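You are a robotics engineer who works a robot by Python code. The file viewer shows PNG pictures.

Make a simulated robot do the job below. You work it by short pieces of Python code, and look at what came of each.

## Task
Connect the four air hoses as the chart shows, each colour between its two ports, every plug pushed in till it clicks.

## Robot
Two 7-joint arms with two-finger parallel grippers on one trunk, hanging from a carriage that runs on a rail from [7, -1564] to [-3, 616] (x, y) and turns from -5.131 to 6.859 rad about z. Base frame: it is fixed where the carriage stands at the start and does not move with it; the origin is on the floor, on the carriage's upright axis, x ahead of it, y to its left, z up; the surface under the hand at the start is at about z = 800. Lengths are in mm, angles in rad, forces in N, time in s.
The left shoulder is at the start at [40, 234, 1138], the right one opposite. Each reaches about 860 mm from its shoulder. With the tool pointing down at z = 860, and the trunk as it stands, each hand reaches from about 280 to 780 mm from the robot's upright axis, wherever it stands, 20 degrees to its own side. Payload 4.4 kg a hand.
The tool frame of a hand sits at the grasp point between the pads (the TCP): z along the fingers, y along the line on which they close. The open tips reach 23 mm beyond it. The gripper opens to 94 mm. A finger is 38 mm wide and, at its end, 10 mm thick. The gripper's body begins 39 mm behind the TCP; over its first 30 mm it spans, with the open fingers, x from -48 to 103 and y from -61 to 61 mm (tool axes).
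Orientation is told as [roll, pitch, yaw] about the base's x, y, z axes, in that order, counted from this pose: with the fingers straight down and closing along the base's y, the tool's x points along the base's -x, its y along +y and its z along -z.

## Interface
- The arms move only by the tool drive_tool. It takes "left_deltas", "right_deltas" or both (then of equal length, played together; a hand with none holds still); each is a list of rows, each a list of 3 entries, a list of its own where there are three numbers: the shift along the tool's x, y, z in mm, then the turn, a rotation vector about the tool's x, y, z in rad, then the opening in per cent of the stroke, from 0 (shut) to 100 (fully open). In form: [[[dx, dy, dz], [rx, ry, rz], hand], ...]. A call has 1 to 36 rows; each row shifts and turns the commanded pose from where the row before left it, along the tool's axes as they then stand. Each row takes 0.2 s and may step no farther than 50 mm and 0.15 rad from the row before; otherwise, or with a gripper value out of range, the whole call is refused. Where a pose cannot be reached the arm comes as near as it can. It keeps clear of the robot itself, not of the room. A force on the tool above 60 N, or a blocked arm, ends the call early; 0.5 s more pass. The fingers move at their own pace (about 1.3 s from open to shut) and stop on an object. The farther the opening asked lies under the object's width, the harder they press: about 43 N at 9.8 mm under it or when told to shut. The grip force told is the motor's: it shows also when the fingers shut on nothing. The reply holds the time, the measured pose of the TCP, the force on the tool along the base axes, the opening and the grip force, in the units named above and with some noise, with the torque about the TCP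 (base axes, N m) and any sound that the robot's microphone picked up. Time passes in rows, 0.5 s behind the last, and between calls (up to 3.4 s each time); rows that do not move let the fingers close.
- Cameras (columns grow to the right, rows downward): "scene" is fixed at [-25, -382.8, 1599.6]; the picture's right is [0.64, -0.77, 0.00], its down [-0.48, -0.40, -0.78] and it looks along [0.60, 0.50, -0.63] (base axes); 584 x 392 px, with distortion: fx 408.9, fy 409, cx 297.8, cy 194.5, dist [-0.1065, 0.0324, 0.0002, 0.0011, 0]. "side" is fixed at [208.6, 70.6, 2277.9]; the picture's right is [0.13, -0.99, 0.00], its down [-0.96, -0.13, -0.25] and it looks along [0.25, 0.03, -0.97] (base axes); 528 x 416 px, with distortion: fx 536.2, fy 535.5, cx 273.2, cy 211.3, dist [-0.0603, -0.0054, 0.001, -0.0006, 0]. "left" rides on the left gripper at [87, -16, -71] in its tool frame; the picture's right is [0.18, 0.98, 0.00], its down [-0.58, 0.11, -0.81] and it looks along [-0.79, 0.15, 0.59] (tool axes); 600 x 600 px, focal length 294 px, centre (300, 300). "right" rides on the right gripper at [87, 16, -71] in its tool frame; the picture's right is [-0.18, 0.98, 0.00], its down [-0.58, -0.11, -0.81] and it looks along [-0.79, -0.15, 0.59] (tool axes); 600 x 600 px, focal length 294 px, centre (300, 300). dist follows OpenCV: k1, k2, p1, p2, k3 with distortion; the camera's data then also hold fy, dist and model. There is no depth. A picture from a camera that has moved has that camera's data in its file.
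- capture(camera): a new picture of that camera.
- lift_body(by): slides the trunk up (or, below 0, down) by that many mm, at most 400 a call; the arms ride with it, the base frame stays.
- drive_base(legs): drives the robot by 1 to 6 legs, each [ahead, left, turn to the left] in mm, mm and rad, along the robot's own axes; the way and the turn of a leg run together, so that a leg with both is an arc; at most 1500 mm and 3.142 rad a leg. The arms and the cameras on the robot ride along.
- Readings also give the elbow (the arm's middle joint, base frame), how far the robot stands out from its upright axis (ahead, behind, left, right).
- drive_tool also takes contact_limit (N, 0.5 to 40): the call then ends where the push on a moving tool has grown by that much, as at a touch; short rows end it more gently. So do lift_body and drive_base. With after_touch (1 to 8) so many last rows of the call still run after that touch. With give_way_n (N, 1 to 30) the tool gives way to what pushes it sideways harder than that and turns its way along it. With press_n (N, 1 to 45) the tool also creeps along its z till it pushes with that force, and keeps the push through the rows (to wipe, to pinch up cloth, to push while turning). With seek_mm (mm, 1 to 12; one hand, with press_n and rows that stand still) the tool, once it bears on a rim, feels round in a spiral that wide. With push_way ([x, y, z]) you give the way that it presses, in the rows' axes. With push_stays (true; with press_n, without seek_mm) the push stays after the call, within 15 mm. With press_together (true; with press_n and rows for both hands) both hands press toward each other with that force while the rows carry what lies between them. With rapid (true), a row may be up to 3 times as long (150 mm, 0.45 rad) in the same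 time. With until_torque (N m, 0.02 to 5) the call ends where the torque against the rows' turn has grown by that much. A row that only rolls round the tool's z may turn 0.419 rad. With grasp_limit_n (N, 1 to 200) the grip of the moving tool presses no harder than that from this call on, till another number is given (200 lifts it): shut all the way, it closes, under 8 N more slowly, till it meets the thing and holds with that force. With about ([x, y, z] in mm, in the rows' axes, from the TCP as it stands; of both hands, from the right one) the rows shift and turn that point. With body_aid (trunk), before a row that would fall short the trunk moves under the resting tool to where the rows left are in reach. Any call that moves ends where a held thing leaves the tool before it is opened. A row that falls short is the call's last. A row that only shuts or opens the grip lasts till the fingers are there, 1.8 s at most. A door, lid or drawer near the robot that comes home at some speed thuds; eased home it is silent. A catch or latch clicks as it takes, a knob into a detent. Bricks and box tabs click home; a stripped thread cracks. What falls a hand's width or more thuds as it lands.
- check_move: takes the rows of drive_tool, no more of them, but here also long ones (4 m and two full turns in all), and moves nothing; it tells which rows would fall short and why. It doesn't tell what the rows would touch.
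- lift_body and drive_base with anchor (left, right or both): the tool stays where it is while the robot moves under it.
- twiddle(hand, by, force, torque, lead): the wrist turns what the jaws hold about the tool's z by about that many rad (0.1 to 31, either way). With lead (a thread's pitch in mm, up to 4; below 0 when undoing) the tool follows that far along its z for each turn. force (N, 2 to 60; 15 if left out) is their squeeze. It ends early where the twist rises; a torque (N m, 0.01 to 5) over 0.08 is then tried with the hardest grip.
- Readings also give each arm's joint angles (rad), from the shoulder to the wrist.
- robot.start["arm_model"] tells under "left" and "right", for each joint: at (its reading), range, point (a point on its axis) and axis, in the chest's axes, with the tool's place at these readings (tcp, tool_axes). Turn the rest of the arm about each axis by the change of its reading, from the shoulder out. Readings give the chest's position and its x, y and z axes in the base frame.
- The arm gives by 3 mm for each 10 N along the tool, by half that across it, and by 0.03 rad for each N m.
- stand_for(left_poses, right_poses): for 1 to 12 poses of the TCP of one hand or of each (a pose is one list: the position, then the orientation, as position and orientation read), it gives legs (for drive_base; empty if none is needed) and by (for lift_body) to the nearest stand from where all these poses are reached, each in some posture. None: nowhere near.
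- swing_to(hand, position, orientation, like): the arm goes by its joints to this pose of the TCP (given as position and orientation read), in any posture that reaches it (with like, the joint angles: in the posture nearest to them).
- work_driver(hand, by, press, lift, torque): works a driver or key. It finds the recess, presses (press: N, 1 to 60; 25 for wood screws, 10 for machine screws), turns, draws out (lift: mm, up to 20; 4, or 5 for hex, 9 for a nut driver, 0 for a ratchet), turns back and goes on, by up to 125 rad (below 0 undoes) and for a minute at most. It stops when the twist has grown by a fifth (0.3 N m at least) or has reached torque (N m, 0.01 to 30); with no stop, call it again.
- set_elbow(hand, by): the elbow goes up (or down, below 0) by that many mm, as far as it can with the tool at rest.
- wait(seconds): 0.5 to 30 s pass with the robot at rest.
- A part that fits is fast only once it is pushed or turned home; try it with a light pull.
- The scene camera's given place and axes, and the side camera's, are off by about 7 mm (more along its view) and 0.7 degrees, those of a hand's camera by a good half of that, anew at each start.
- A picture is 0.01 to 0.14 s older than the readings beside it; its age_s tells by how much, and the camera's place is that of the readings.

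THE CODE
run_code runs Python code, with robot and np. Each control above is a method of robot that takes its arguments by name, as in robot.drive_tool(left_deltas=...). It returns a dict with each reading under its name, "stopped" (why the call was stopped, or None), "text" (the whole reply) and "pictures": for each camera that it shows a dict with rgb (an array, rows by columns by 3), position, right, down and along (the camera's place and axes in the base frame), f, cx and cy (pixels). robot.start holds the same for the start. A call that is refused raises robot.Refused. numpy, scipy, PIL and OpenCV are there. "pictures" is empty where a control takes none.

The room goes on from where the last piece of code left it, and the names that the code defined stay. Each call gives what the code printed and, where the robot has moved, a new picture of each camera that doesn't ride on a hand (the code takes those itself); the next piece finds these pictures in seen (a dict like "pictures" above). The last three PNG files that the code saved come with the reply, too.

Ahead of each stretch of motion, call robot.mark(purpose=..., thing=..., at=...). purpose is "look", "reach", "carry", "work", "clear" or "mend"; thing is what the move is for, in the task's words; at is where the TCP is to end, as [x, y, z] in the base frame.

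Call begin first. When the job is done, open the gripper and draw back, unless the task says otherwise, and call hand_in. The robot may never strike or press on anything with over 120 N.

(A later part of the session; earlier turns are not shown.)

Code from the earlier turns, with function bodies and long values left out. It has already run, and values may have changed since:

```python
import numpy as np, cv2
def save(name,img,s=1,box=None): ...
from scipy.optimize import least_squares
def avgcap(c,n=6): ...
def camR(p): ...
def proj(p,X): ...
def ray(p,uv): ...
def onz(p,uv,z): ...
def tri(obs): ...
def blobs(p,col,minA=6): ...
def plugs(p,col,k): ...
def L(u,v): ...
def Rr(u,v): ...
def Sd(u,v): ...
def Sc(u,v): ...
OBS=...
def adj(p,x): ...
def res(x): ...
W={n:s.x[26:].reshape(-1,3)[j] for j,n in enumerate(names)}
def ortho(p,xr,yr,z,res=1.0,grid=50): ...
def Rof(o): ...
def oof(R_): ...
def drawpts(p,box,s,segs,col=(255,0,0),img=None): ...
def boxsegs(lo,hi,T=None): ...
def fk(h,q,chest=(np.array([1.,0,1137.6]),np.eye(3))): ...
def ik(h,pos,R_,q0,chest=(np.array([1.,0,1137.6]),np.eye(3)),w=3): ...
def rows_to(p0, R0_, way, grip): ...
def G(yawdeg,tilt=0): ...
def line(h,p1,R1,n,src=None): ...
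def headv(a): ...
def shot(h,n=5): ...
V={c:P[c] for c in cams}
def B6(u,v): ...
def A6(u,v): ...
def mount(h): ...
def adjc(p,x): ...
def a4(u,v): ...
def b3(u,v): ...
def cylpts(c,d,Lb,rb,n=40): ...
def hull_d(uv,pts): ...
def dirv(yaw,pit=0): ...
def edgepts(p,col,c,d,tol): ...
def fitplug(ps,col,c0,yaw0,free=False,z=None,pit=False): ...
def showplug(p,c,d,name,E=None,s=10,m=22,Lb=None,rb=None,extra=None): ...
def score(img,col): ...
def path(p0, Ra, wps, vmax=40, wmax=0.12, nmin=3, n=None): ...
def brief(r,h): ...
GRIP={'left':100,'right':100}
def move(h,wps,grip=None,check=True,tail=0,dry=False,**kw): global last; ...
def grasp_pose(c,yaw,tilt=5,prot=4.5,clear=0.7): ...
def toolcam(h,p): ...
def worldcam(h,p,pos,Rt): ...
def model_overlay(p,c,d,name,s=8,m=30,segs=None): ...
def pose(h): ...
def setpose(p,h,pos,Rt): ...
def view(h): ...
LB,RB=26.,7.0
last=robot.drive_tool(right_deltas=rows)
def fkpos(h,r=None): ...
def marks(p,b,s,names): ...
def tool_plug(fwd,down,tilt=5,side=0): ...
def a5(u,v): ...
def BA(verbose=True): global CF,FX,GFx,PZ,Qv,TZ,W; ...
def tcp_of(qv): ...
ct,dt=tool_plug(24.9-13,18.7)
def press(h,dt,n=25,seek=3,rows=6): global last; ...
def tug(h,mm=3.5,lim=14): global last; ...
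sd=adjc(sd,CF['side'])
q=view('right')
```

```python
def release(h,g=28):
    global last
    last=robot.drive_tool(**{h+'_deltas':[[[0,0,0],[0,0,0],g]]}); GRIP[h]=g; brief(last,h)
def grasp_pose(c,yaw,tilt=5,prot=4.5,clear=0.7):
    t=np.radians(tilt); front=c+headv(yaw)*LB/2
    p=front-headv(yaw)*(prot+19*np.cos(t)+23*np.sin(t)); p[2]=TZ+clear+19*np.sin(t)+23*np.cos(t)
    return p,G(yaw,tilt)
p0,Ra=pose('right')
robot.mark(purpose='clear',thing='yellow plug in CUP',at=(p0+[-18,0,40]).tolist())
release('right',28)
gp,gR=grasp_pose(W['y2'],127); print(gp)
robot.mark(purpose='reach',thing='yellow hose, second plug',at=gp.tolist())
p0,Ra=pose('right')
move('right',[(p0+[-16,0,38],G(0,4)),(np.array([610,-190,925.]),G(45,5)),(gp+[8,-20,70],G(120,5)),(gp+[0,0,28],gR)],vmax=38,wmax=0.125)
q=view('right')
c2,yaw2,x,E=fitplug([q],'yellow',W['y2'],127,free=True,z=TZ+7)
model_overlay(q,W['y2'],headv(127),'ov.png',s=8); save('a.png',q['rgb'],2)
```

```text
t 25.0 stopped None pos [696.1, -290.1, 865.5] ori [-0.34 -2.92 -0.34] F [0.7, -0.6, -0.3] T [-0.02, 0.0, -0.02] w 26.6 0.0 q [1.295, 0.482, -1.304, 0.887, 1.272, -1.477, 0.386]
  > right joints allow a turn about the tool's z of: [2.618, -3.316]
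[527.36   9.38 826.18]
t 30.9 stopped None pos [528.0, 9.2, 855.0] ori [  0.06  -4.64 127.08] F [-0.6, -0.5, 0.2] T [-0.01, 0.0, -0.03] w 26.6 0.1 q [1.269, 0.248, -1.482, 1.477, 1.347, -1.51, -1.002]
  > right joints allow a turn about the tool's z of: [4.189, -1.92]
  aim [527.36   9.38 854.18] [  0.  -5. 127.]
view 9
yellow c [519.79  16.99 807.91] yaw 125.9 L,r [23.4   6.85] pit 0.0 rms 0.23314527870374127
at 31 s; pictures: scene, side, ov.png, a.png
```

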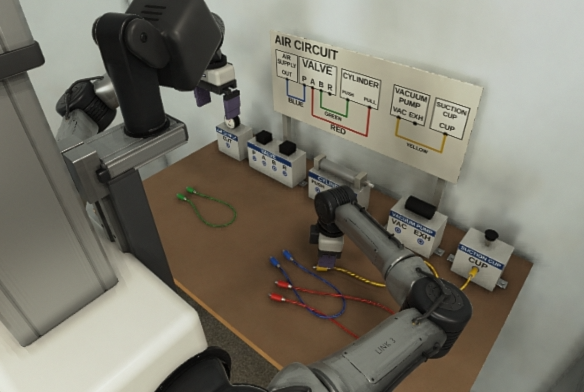

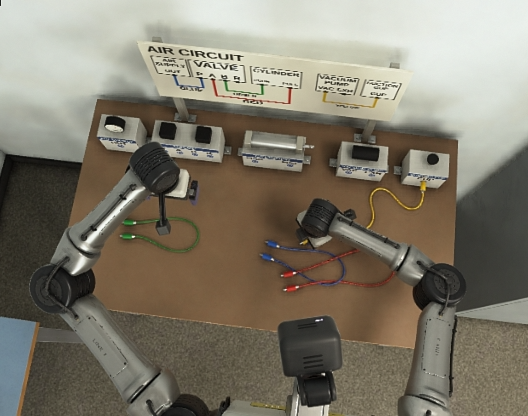

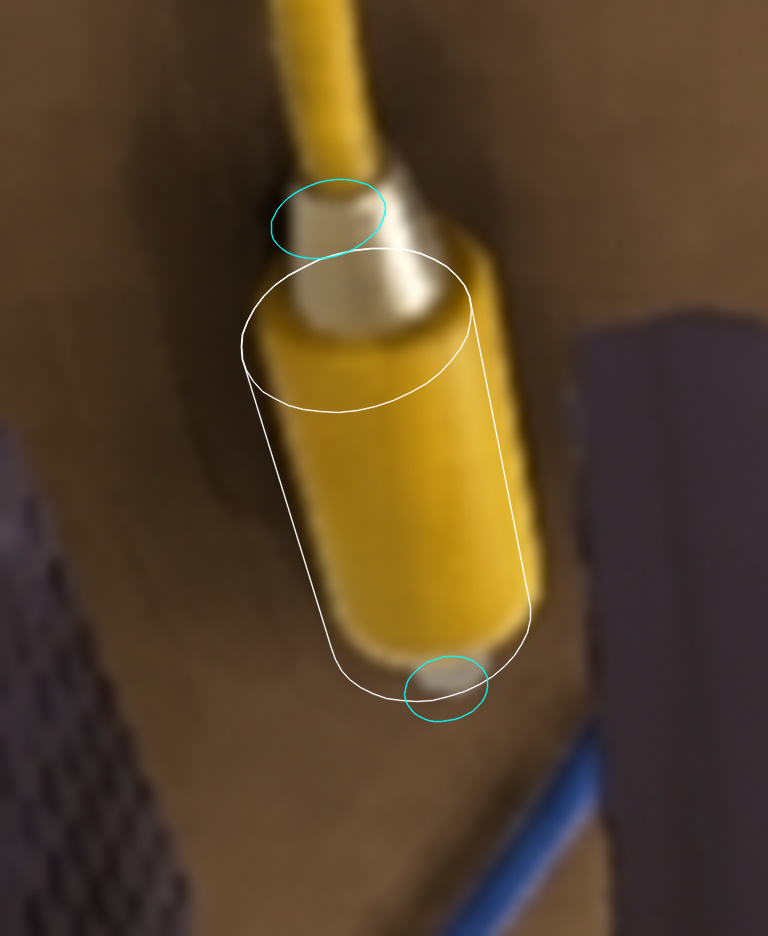

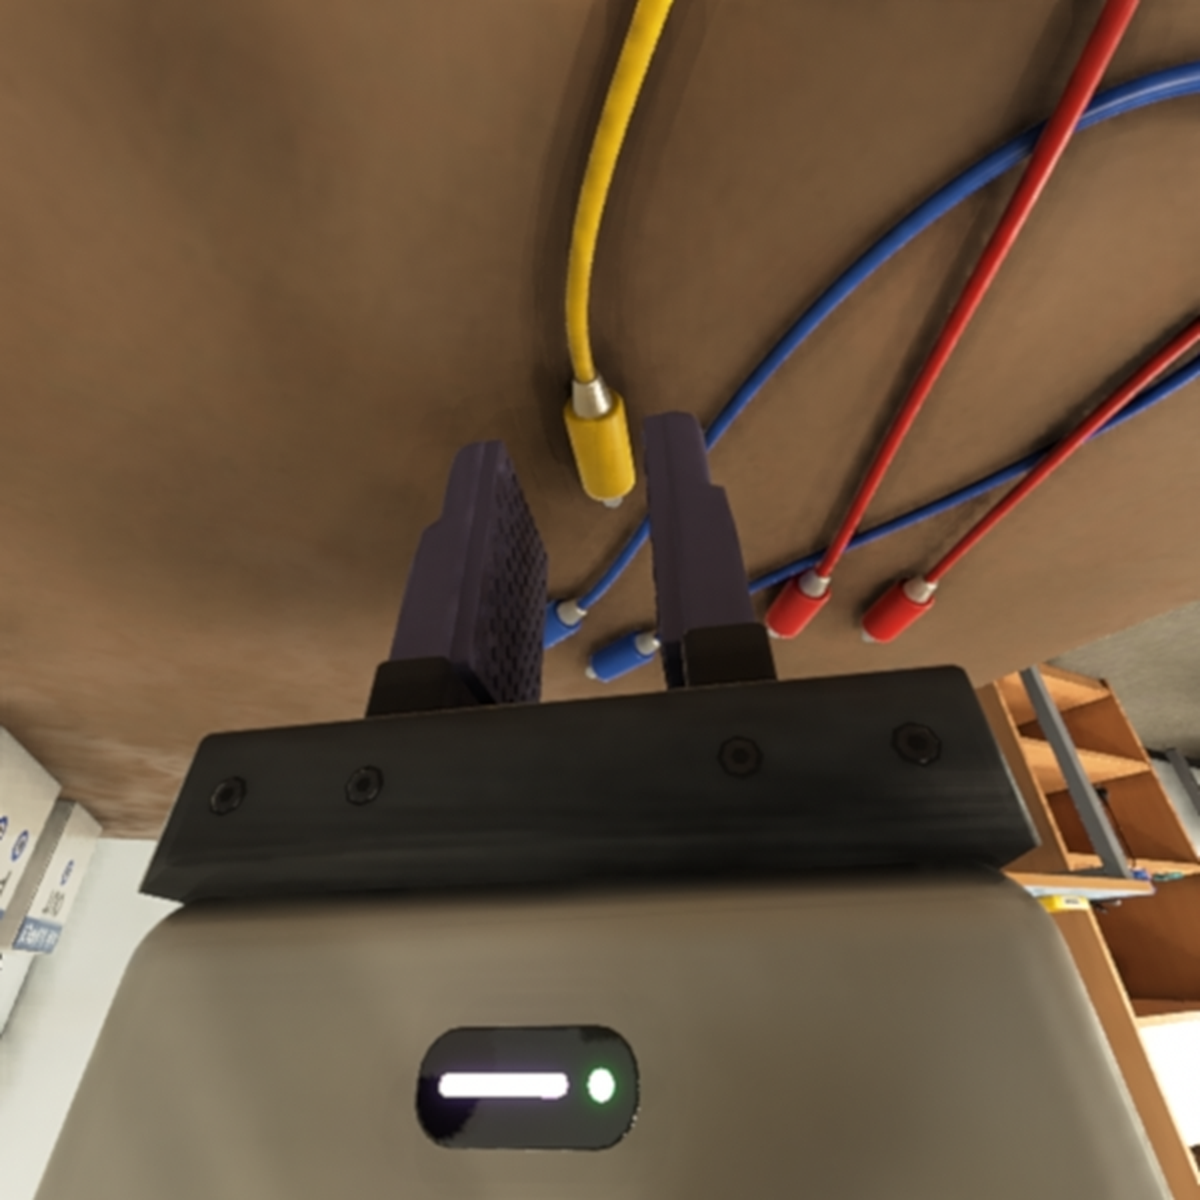

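```python
def grab(h,c,yaw,tilt=5,prot=5,clear=0.4):
    global last
    gp,gR=grasp_pose(c,yaw,tilt,prot,clear)
    p0,Ra=pose(h); way=path(p0,Ra,[(gp,gR)],n=5)
    rows=rows_to(p0,Ra,way,GRIP[h])+[[[0,0,0],[0,0,0],GRIP[h]],[[0,0,0],[0,0,0],0]]
    t=robot.check_move(**{h+'_deltas':rows})['text']
    if 'every row' not in t: print(t); raise RuntimeError('reach')
    last=robot.drive_tool(**{h+'_deltas':rows}); GRIP[h]=0; brief(last,h); print('  aim',gp,'fk',fkpos(h))
c=c2-1.0*headv(yaw2)
grab('right',c,126.2)
q=view('right'); held_view=q
ct,dt=tool_plug(25.4-13,18.5)
model_overlay(toolcam('right',q),ct,dt,'ov.png',s=10)
```

```text
t 33.1 stopped None pos [526.4, 5.8, 824.7] ori [  0.11  -5.33 126.17] F [0.6, 0.0, 0.0] T [0.03, 0.0, 0.0] w 12.5 43.2 q [1.223, 0.25, -1.496, 1.447, 1.316, -1.468, -1.012]
  > right joints allow a turn about the tool's z of: [4.363, -1.92]
  aim [528.01   5.75 825.88] fk [527.32   6.28 824.89]
view 10
at 33 s; pictures: scene, side, ov.png
```

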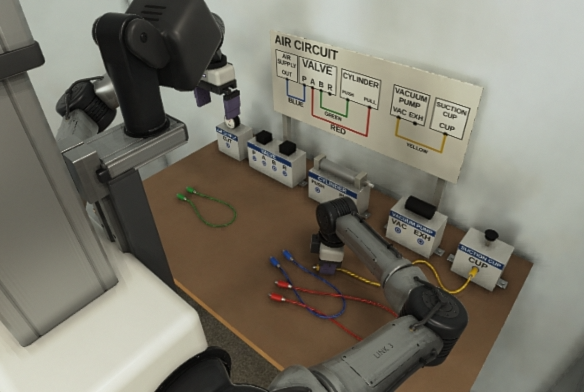

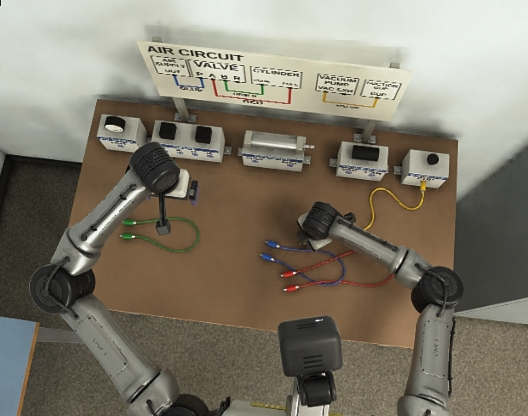

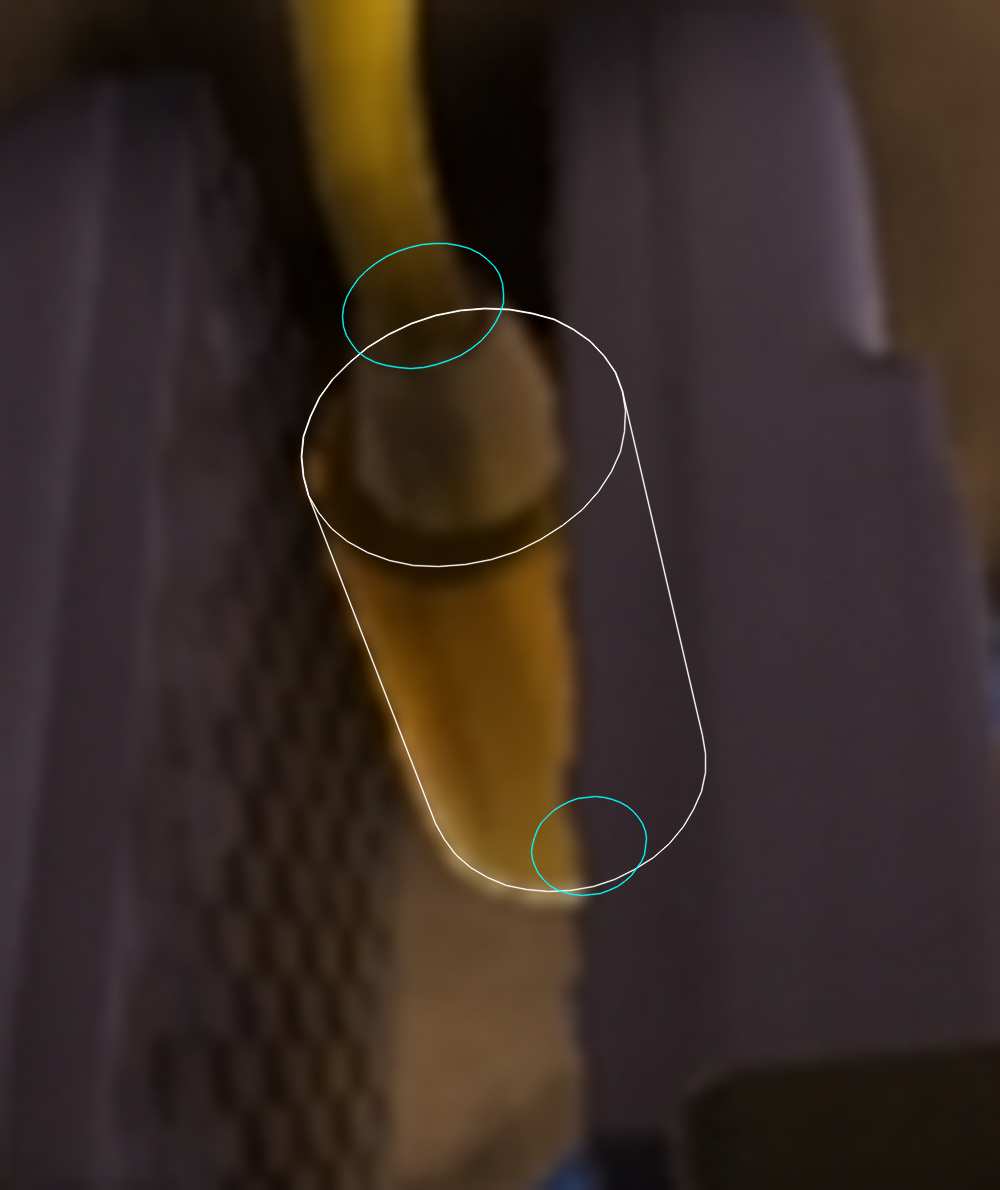

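```python
FWD,DOWN=25.4,17.3
ct,dt=tool_plug(FWD-13,DOWN)
p0,Ra=pose('right')
pre=np.array([FX-FWD-10-25,W['VAC'][1]+10,PZ+DOWN+1])
robot.mark(purpose='carry',thing='yellow hose plug to the vacuum pump port VAC',at=[FX-FWD,float(W['VAC'][1]),PZ+DOWN])
move('right',[(p0+[0,0,40],G(116,5)),(np.array([545,-20,900.]),G(55,5)),(np.array([605,-52,880.]),G(8,5)),(pre,G(0,5))],vmax=30,wmax=0.12)
q=view('right'); print(fkpos('right')); save('a.png',q['rgb'],2)
save('b.png',marks(q,(130,220,480,370),5,list(W)))
```

```text
t 38.4 stopped None pos [660.2, -69.5, 864.6] ori [ 0.06 -5.56  0.11] F [-0.2, -0.2, -0.4] T [0.02, 0.04, -0.01] w 12.5 42.9 q [1.241, 0.206, -1.271, 1.058, 1.11, -1.536, 0.794]
  > right joints allow a turn about the tool's z of: [2.967, -3.84]
  aim [659.98 -68.85 862.74] [ 0. -5.  0.]
view 11
[659.25 -67.37 865.33]
at 38 s; pictures: scene, side, a.png, b.png
```

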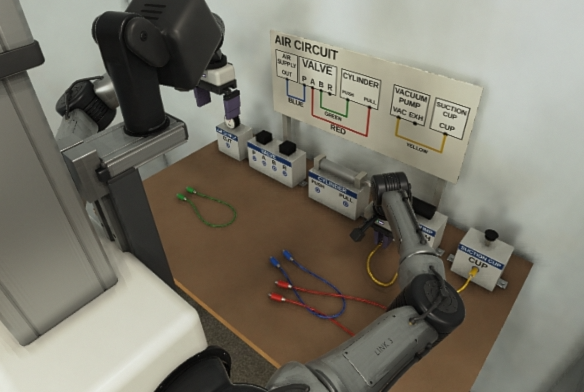

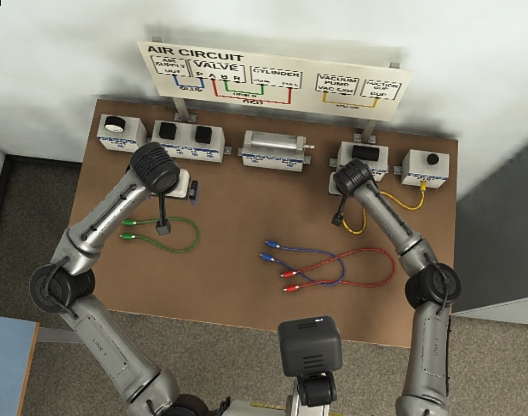

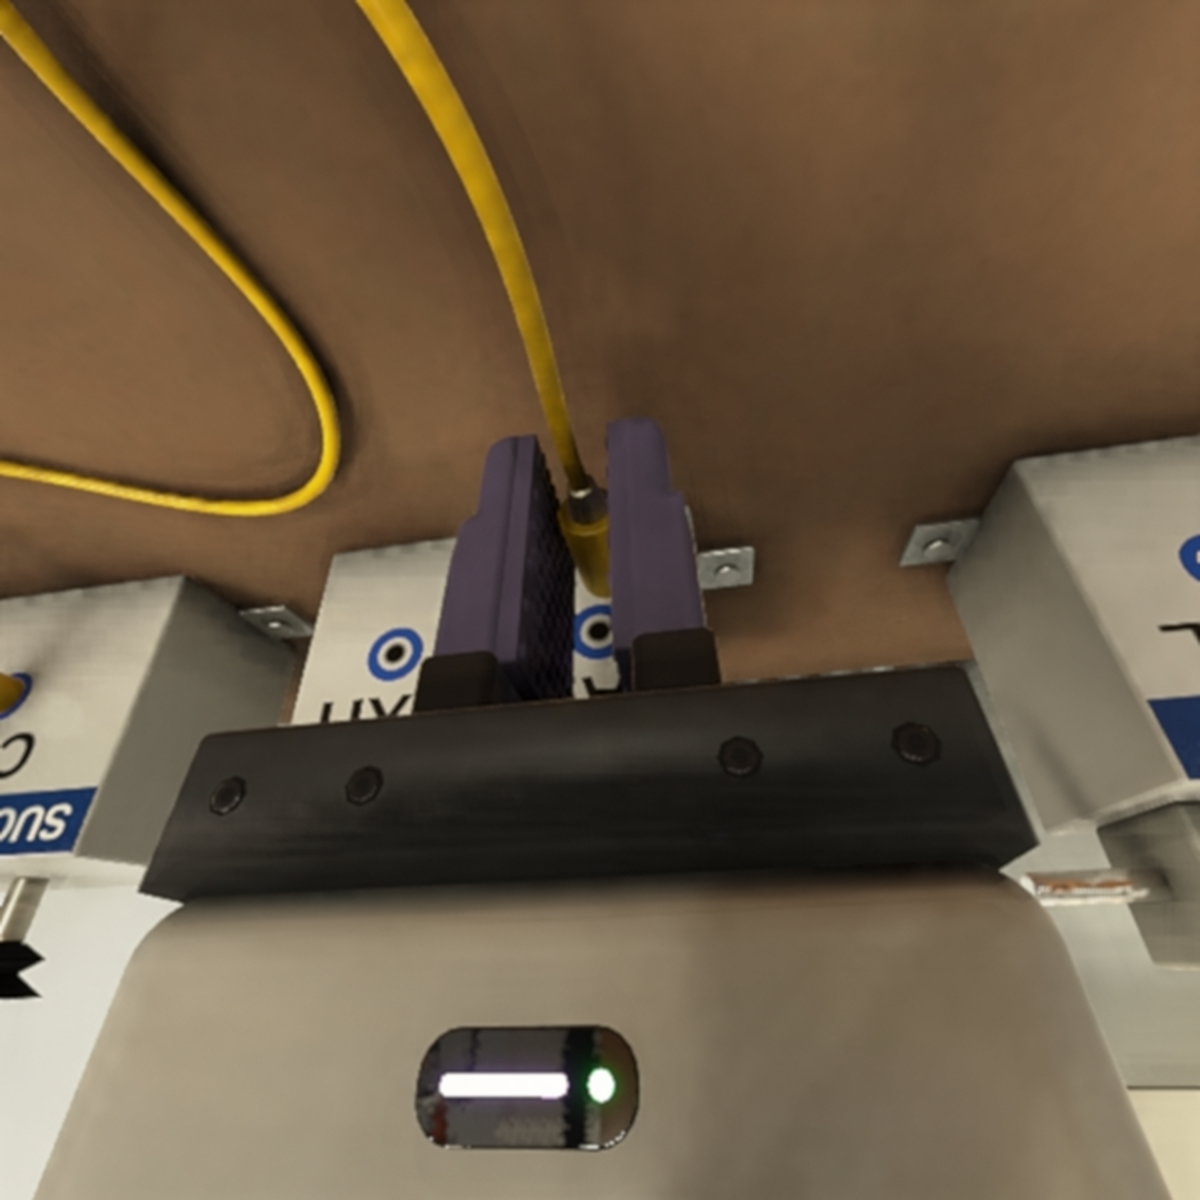

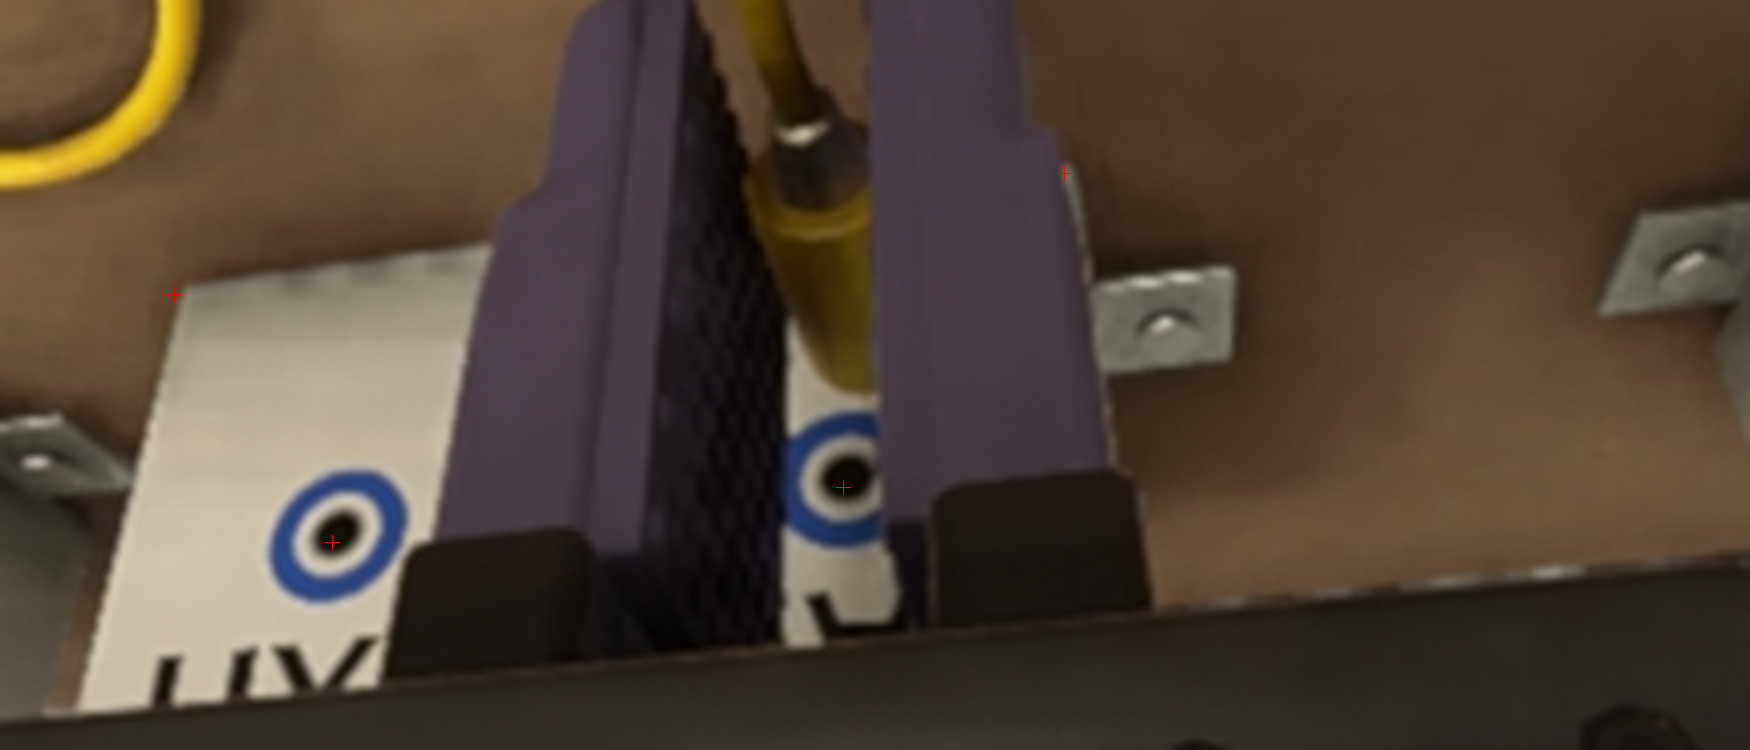

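```python
def locate(k,obs):
    for n,uv in obs.items(): OBS[n][k]=uv
    h=V[k]['hand']; X=np.array([W[n] for n in obs]); U=np.array(list(obs.values()))
    f=lambda x: np.r_[((proj(adjc(V[k],CF[h]+x),X)-U)/0.4).ravel(),x/[1,1,1,.003,.003,.003]]
    s=least_squares(f,np.zeros(6),loss='soft_l1',x_scale=[1,1,1,.003,.003,.003]); Qv[k]=adjc(V[k],CF[h]+s.x)
    tp,tR=tcp_of(Qv[k]); print('res px',s.fun[:-6]*0.4,'tcp by picture',tp,np.degrees(oof(tR)),'vs reading',tp-pose(h)[0]); return tp
def a5(u,v): return (130+u/5,220+v/5)
tp=locate('v11',dict(VAC=a5(846,480),EXH=a5(338,536),vacBR=a5(182,287),cylBR=(1014/2,461/2),cupBL=(186/2,575/2)))
def lineup(h,tp,port,tilt,gap=3.0,extra=(0,0,0)):
    tgt=np.array([FX-FWD-10-gap,W[port][1],W[port][2]+DOWN]); d=tgt-tp+extra; p0,Ra=pose(h); print('shift',d)
    move(h,[(p0+d*[0.55,0.9,0.9],G(0,tilt)),(p0+d,G(0,tilt))],n=5); print('  target',tgt,'fk',fkpos(h))
lineup('right',tp,'VAC',5.3,extra=(0,-0.7,0))
q=view('right')
save('b.png',marks(q,(130,200,480,370),5,list(W)))
```

```text
res px [ 0.05 -0.24  0.11 -0.45 -0.11  0.16  0.09  0.25 -0.21  0.32] tcp by picture [659.83 -69.69 865.77] [-0.03 -5.65  0.  ] vs reading [-0.37 -0.19  1.17]
shift [22.15 -9.86 -4.01]
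t 39.7 stopped None pos [682.5, -79.2, 860.4] ori [ 0.   -4.93  0.06] F [-0.6, -0.7, -0.8] T [0.03, -0.01, -0.01] w 12.5 43.3 q [1.258, 0.162, -1.262, 0.904, 1.119, -1.508, 0.693]
  > right joints allow a turn about the tool's z of: [2.443, -3.665]
  aim [682.35 -79.36 860.59] [ 0.  -5.3  0. ]
  target [681.98 -78.85 861.75] fk [681.12 -77.89 860.76]
view 12
at 40 s; pictures: scene, side, b.png
```

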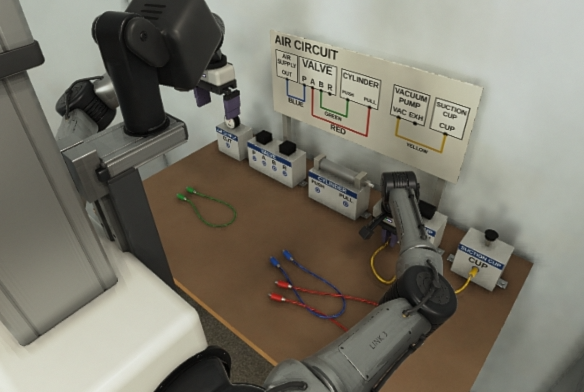

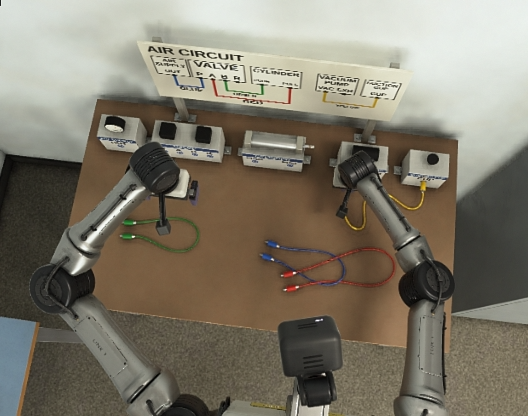

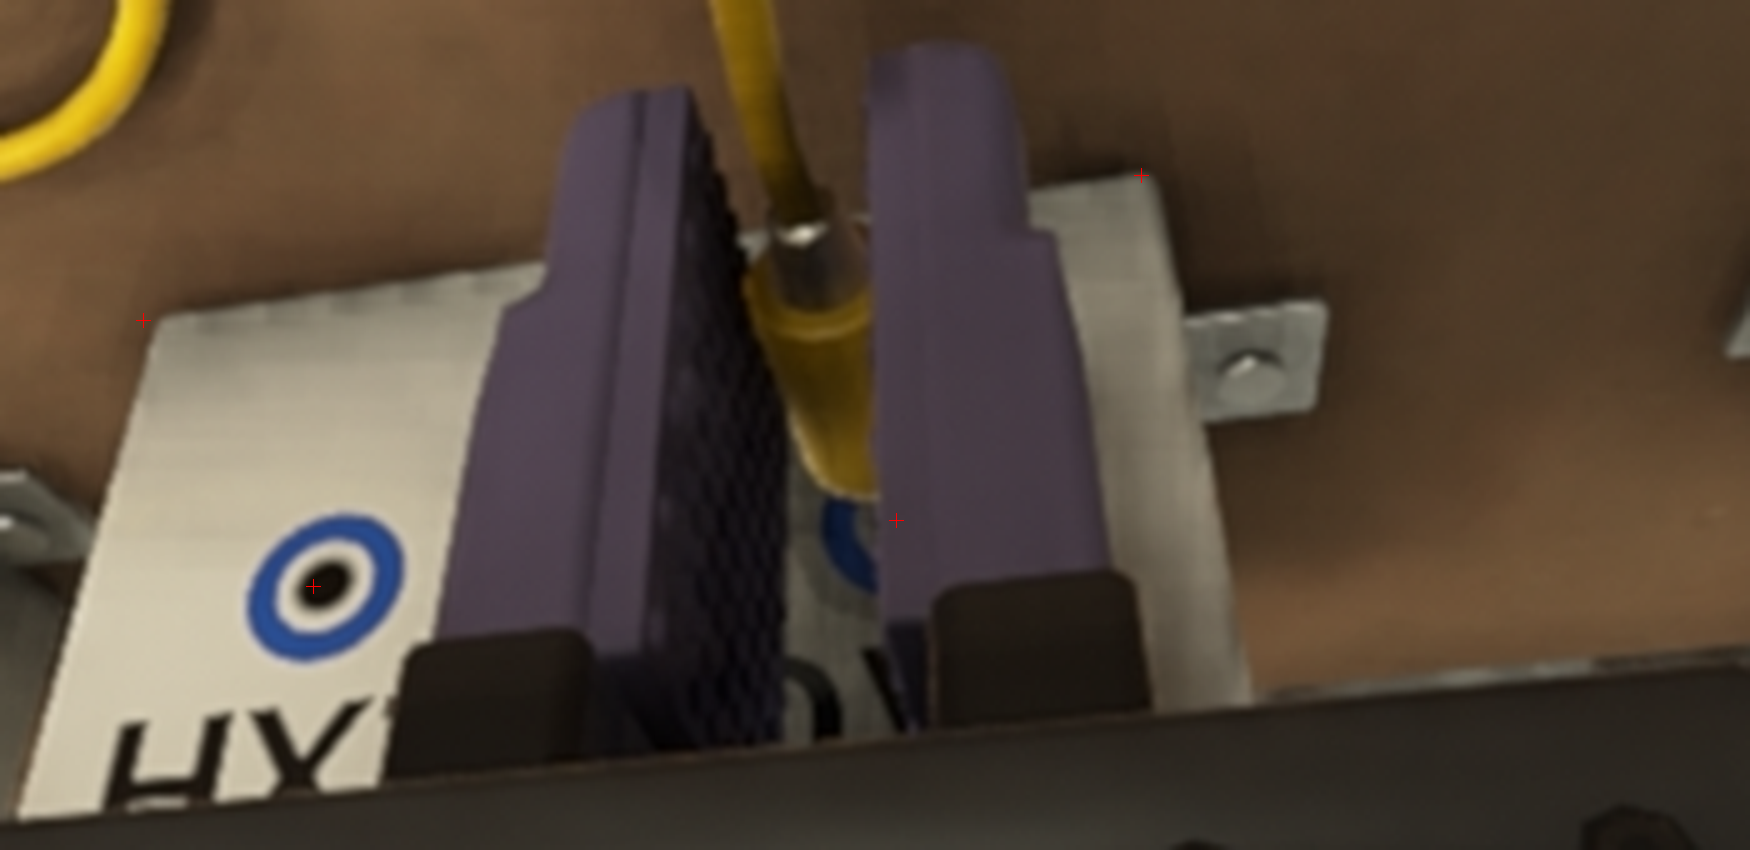

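```python
def a5(u,v): return (130+u/5,200+v/5)
tp=locate('v12',dict(EXH=a5(326,587),vacBR=a5(159,317),vacBL=a5(1153,171)))
robot.mark(purpose='work',thing='yellow plug, pushed into VAC till it clicks',at=[FX-FWD,float(W['VAC'][1]),PZ+DOWN])
press('right',dt,n=25,seek=4)
q=view('right'); print(fkpos('right'))
save('b.png',marks(q,(130,170,480,370),5,list(W)))
```

```text
res px [ 0.21 -0.63 -0.67  0.19  0.06  0.26] tcp by picture [682.43 -80.41 860.66] [-0.09 -4.95 -0.15] vs reading [-0.07 -1.21  0.26]
t 44.7 stopped stopped in row 6 (right hand): it sank and bears again, or is held from two sides; the commanded pose is now the measured one pos [694.6, -76.4, 862.5] ori [ 0.29 -5.5   0.34] F [-9.5, -0.8, -0.6] T [-0.03, -0.23, -0.07] w 12.5 43.2 q [1.274, 0.12, -1.25, 0.806, 1.11, -1.482, 0.637]
  > right joints allow a turn about the tool's z of: [2.443, -3.665]
  > the right tool went since the first touch: [8.8, 1.6, 1.8]
  > heard: snap
  > stopped in row 6 (right hand): it sank and bears again, or is held from two sides; the commanded pose is now the measured one
view 13
[694.3  -77.41 862.4 ]
at 45 s; pictures: scene, side, b.png
```

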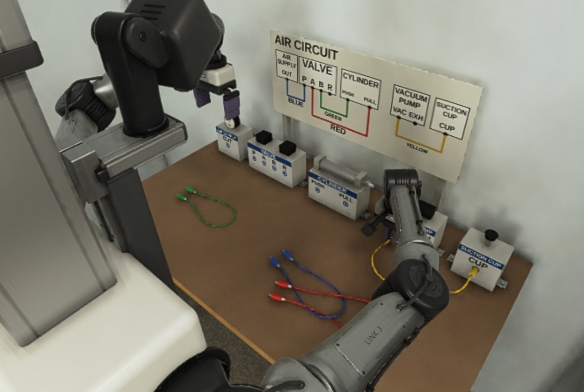

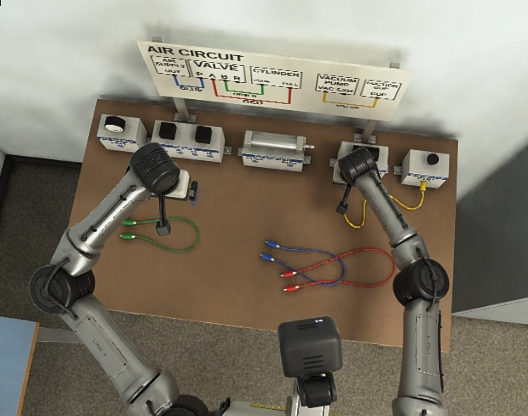

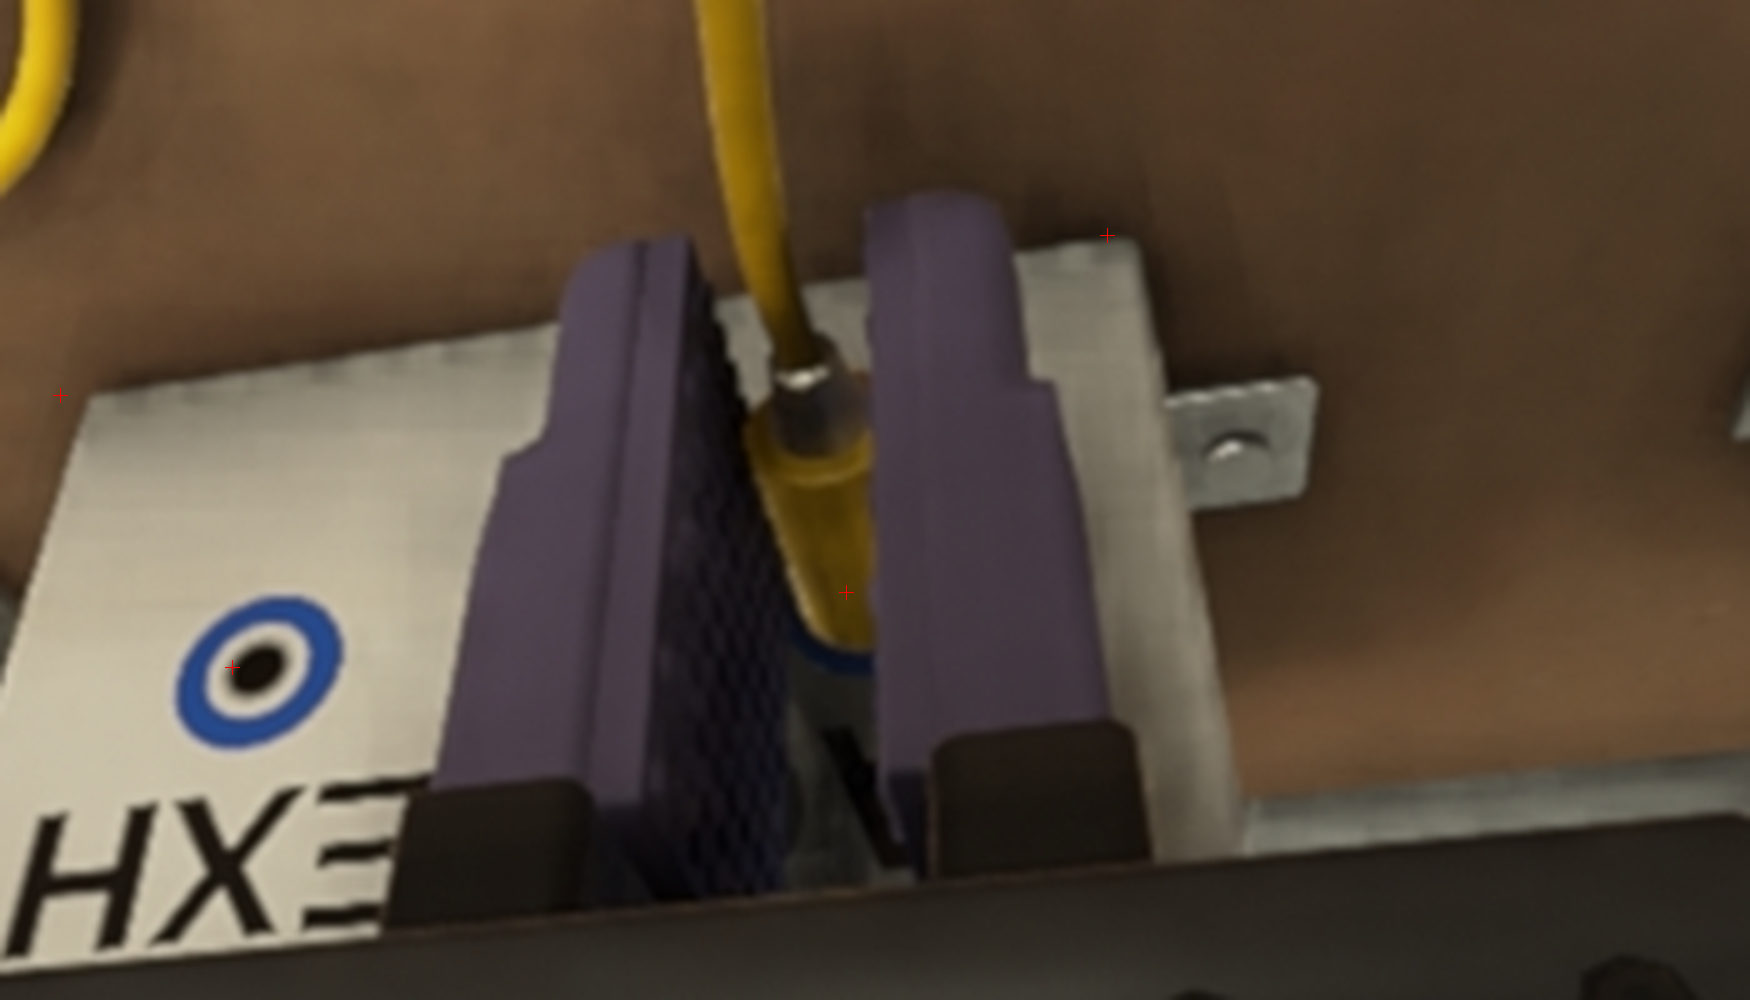

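```python
def tug(h,mm=8.0,want=5):
    global last
    p0,Ra=pose(h); n=6; F=last[h+'_wrist_force'][0]
    rows=rows_to(p0,Ra,[(p0+np.array([-mm*(k+1)/n,0,0]),Ra) for k in range(n)],0)
    last=robot.drive_tool(**{h+'_deltas':rows},contact_limit=float(min(25,max(0,-F)+want+1))); brief(last,h); print('  went',pose(h)[0]-p0)
    return pose(h)[0]-p0,last[h+'_wrist_force'][0]
robot.mark(purpose='work',thing='yellow plug in VAC, light pull to check it',at=(pose('right')[0]-[1,0,0]).tolist())
went,F=tug('right')
q=view('right'); save('b.png',marks(q,(130,170,480,370),4,[]))
```

```text
t 46.2 stopped None pos [694.2, -76.5, 862.6] ori [ 0.29 -5.5   0.34] F [8.7, 1.0, -8.1] T [-0.03, 0.13, 0.02] w 12.5 42.8 q [1.265, 0.133, -1.248, 0.836, 1.107, -1.489, 0.651]
  > right joints allow a turn about the tool's z of: [2.443, -3.665]
  went [-0.4 -0.1  0.1]
view 14
at 46 s; pictures: scene, side, b.png
```

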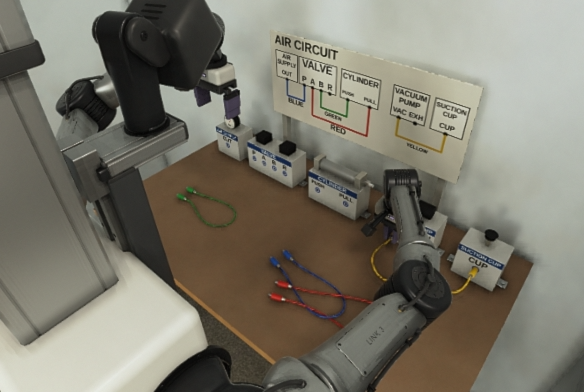

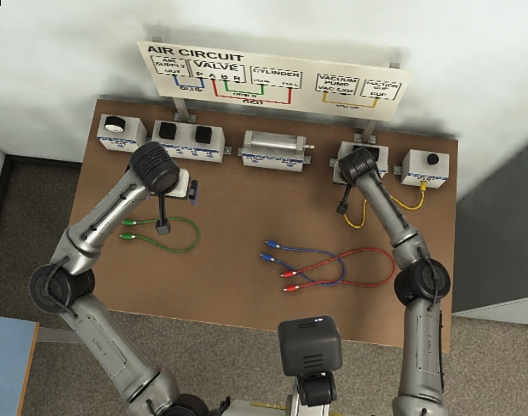

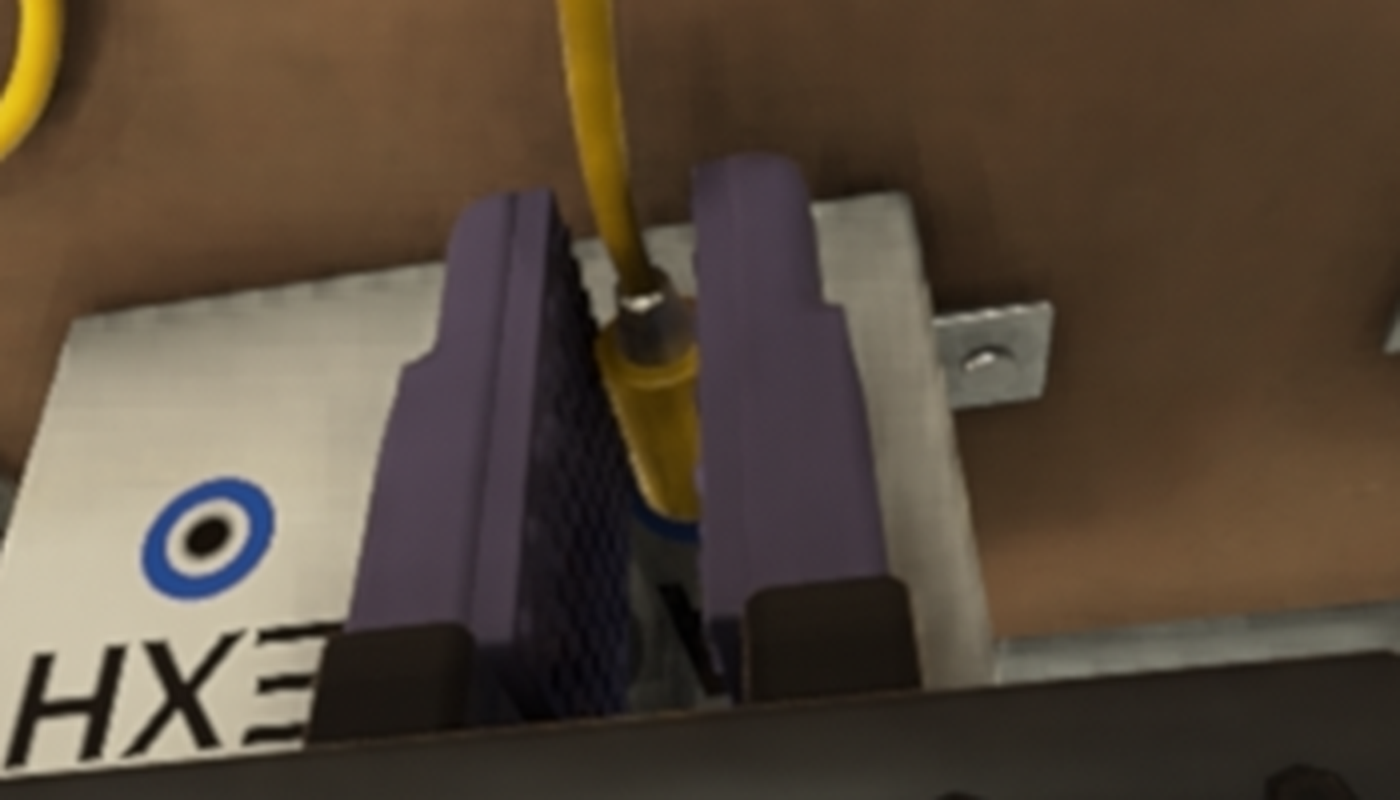

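```python
park=np.array([545,-165,975.])
robot.mark(purpose='clear',thing='yellow plug in VAC',at=park.tolist())
release('right',28)
p0,Ra=pose('right')
move('right',[(p0+[-16,0,38],G(0,5)),(park,G(30,5))],vmax=40)
c,yaw,x,E=fitplug([Qv['left']],'green',W['g1'],95,free=True,z=TZ+7)
gp,gR=grasp_pose(c,yaw,6); print(gp)
robot.mark(purpose='reach',thing='green hose, first plug',at=gp.tolist())
move('left',[(gp+[0,-25,110],G(yaw-12,5)),(gp+[0,0,28],gR)],grip=30,vmax=42,wmax=0.125)
q=view('left')
c2,yaw2,x,E=fitplug([q],'green',c,yaw,free=True,z=TZ+7)
model_overlay(q,c2,headv(yaw2),'ov.png',s=8); save('a.png',q['rgb'],2)
```

```text
t 47.8 stopped None pos [694.2, -76.4, 862.4] ori [ 0.29 -5.79  0.23] F [-0.6, 0.0, -0.7] T [0.0, -0.01, -0.01] w 26.2 0.1 q [1.267, 0.131, -1.246, 0.833, 1.105, -1.485, 0.649]
  > right joints allow a turn about the tool's z of: [2.443, -3.665]
t 50.2 stopped None pos [538.9, -168.0, 976.0] ori [ 0.34 -4.87 30.19] F [-0.3, -0.5, 0.0] T [0.02, 0.0, -0.01] w 26.2 0.0 q [1.264, 0.637, -1.143, 1.777, 1.332, -1.775, 0.522]
  > right joints allow a turn about the tool's z of: [2.443, -3.491]
  aim [ 545. -165.  975.] [ 0. -5. 30.]
green c [507.45 521.94 807.91] yaw 95.6 L,r [24.85  7.07] pit -0.0 rms 0.18504889470910912
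[508.7  509.2  826.47]
t 54.4 stopped None pos [509.1, 510.4, 852.7] ori [-0.11 -5.84 95.28] F [0.5, -0.8, 0.1] T [-0.03, 0.0, -0.02] w 28.5 0.0 q [1.375, 1.19, -1.656, 1.525, 1.414, -1.347, 2.032]
  > left joints allow a turn about the tool's z of: [5.061, -0.873]
  aim [508.7  509.2  854.47] [-0.   -6.   95.62]
view 15
green c [507.   520.58 807.91] yaw 95.4 L,r [23.76  6.86] pit -0.0 rms 0.403529945160206
at 54 s; pictures: scene, side, ov.png, a.png
```

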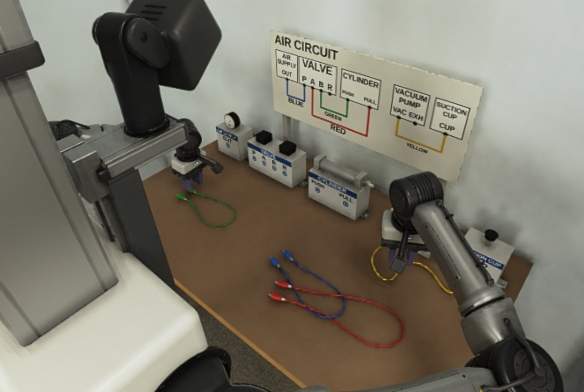

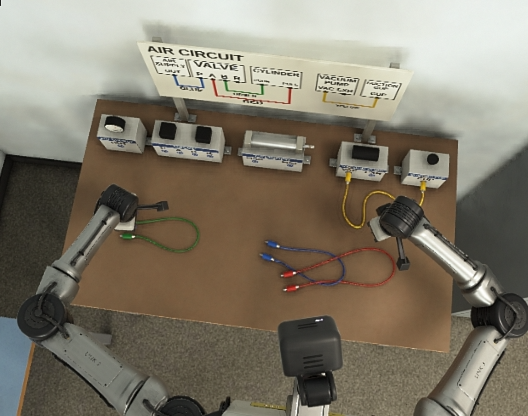

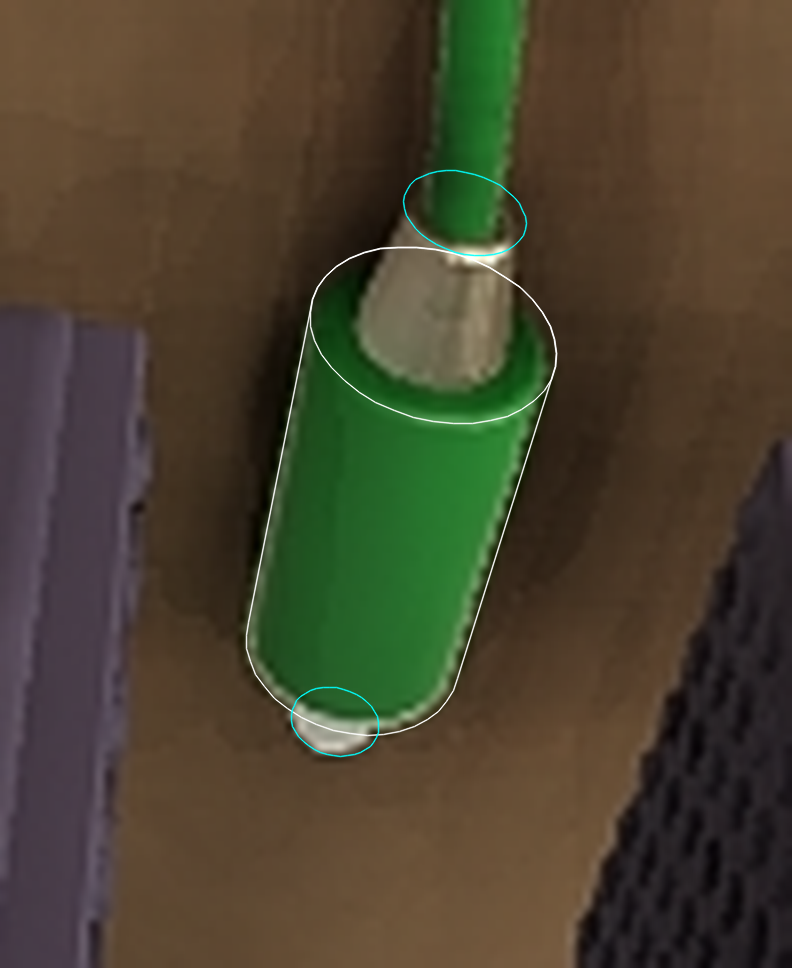

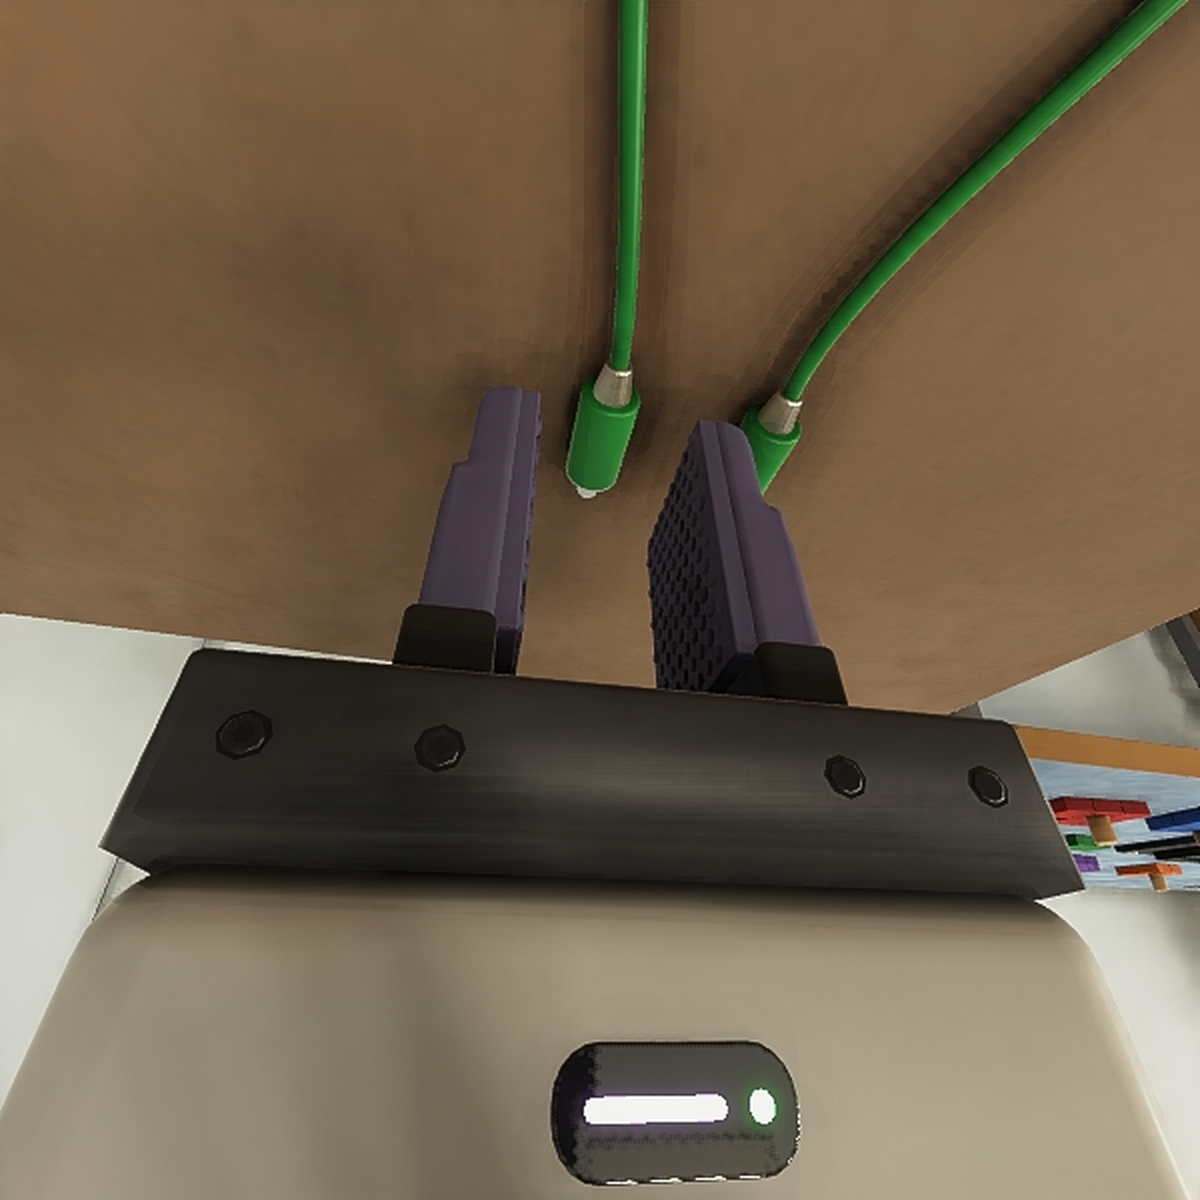

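```python
LB=25.
cg=np.array([507.1,521.1,TZ+7])
grab('left',cg,95.5,tilt=6,prot=5.5,clear=0.5)
q=view('left'); held_view=q
print('plug-tcp',cg-pose('left')[0])
FWD,DOWN=26.8,18.6
ct,dt=tool_plug(FWD-LB/2,DOWN,6)
model_overlay(toolcam('left',q),ct,dt,'ov.png',s=10)
```

```text
t 56.6 stopped None pos [507.8, 506.2, 828.1] ori [ 0.23 -6.25 95.8 ] F [-0.3, 0.1, 0.7] T [-0.02, -0.06, 0.01] w 12.1 43.0 q [1.356, 1.164, -1.702, 1.501, 1.405, -1.293, 2.056]
  > left joints allow a turn about the tool's z of: [5.061, -0.873]
  aim [508.47 506.87 826.27] fk [507.83 507.88 828.06]
view 16
plug-tcp [ -0.7   14.9  -20.19]
at 57 s; pictures: scene, side, ov.png
```

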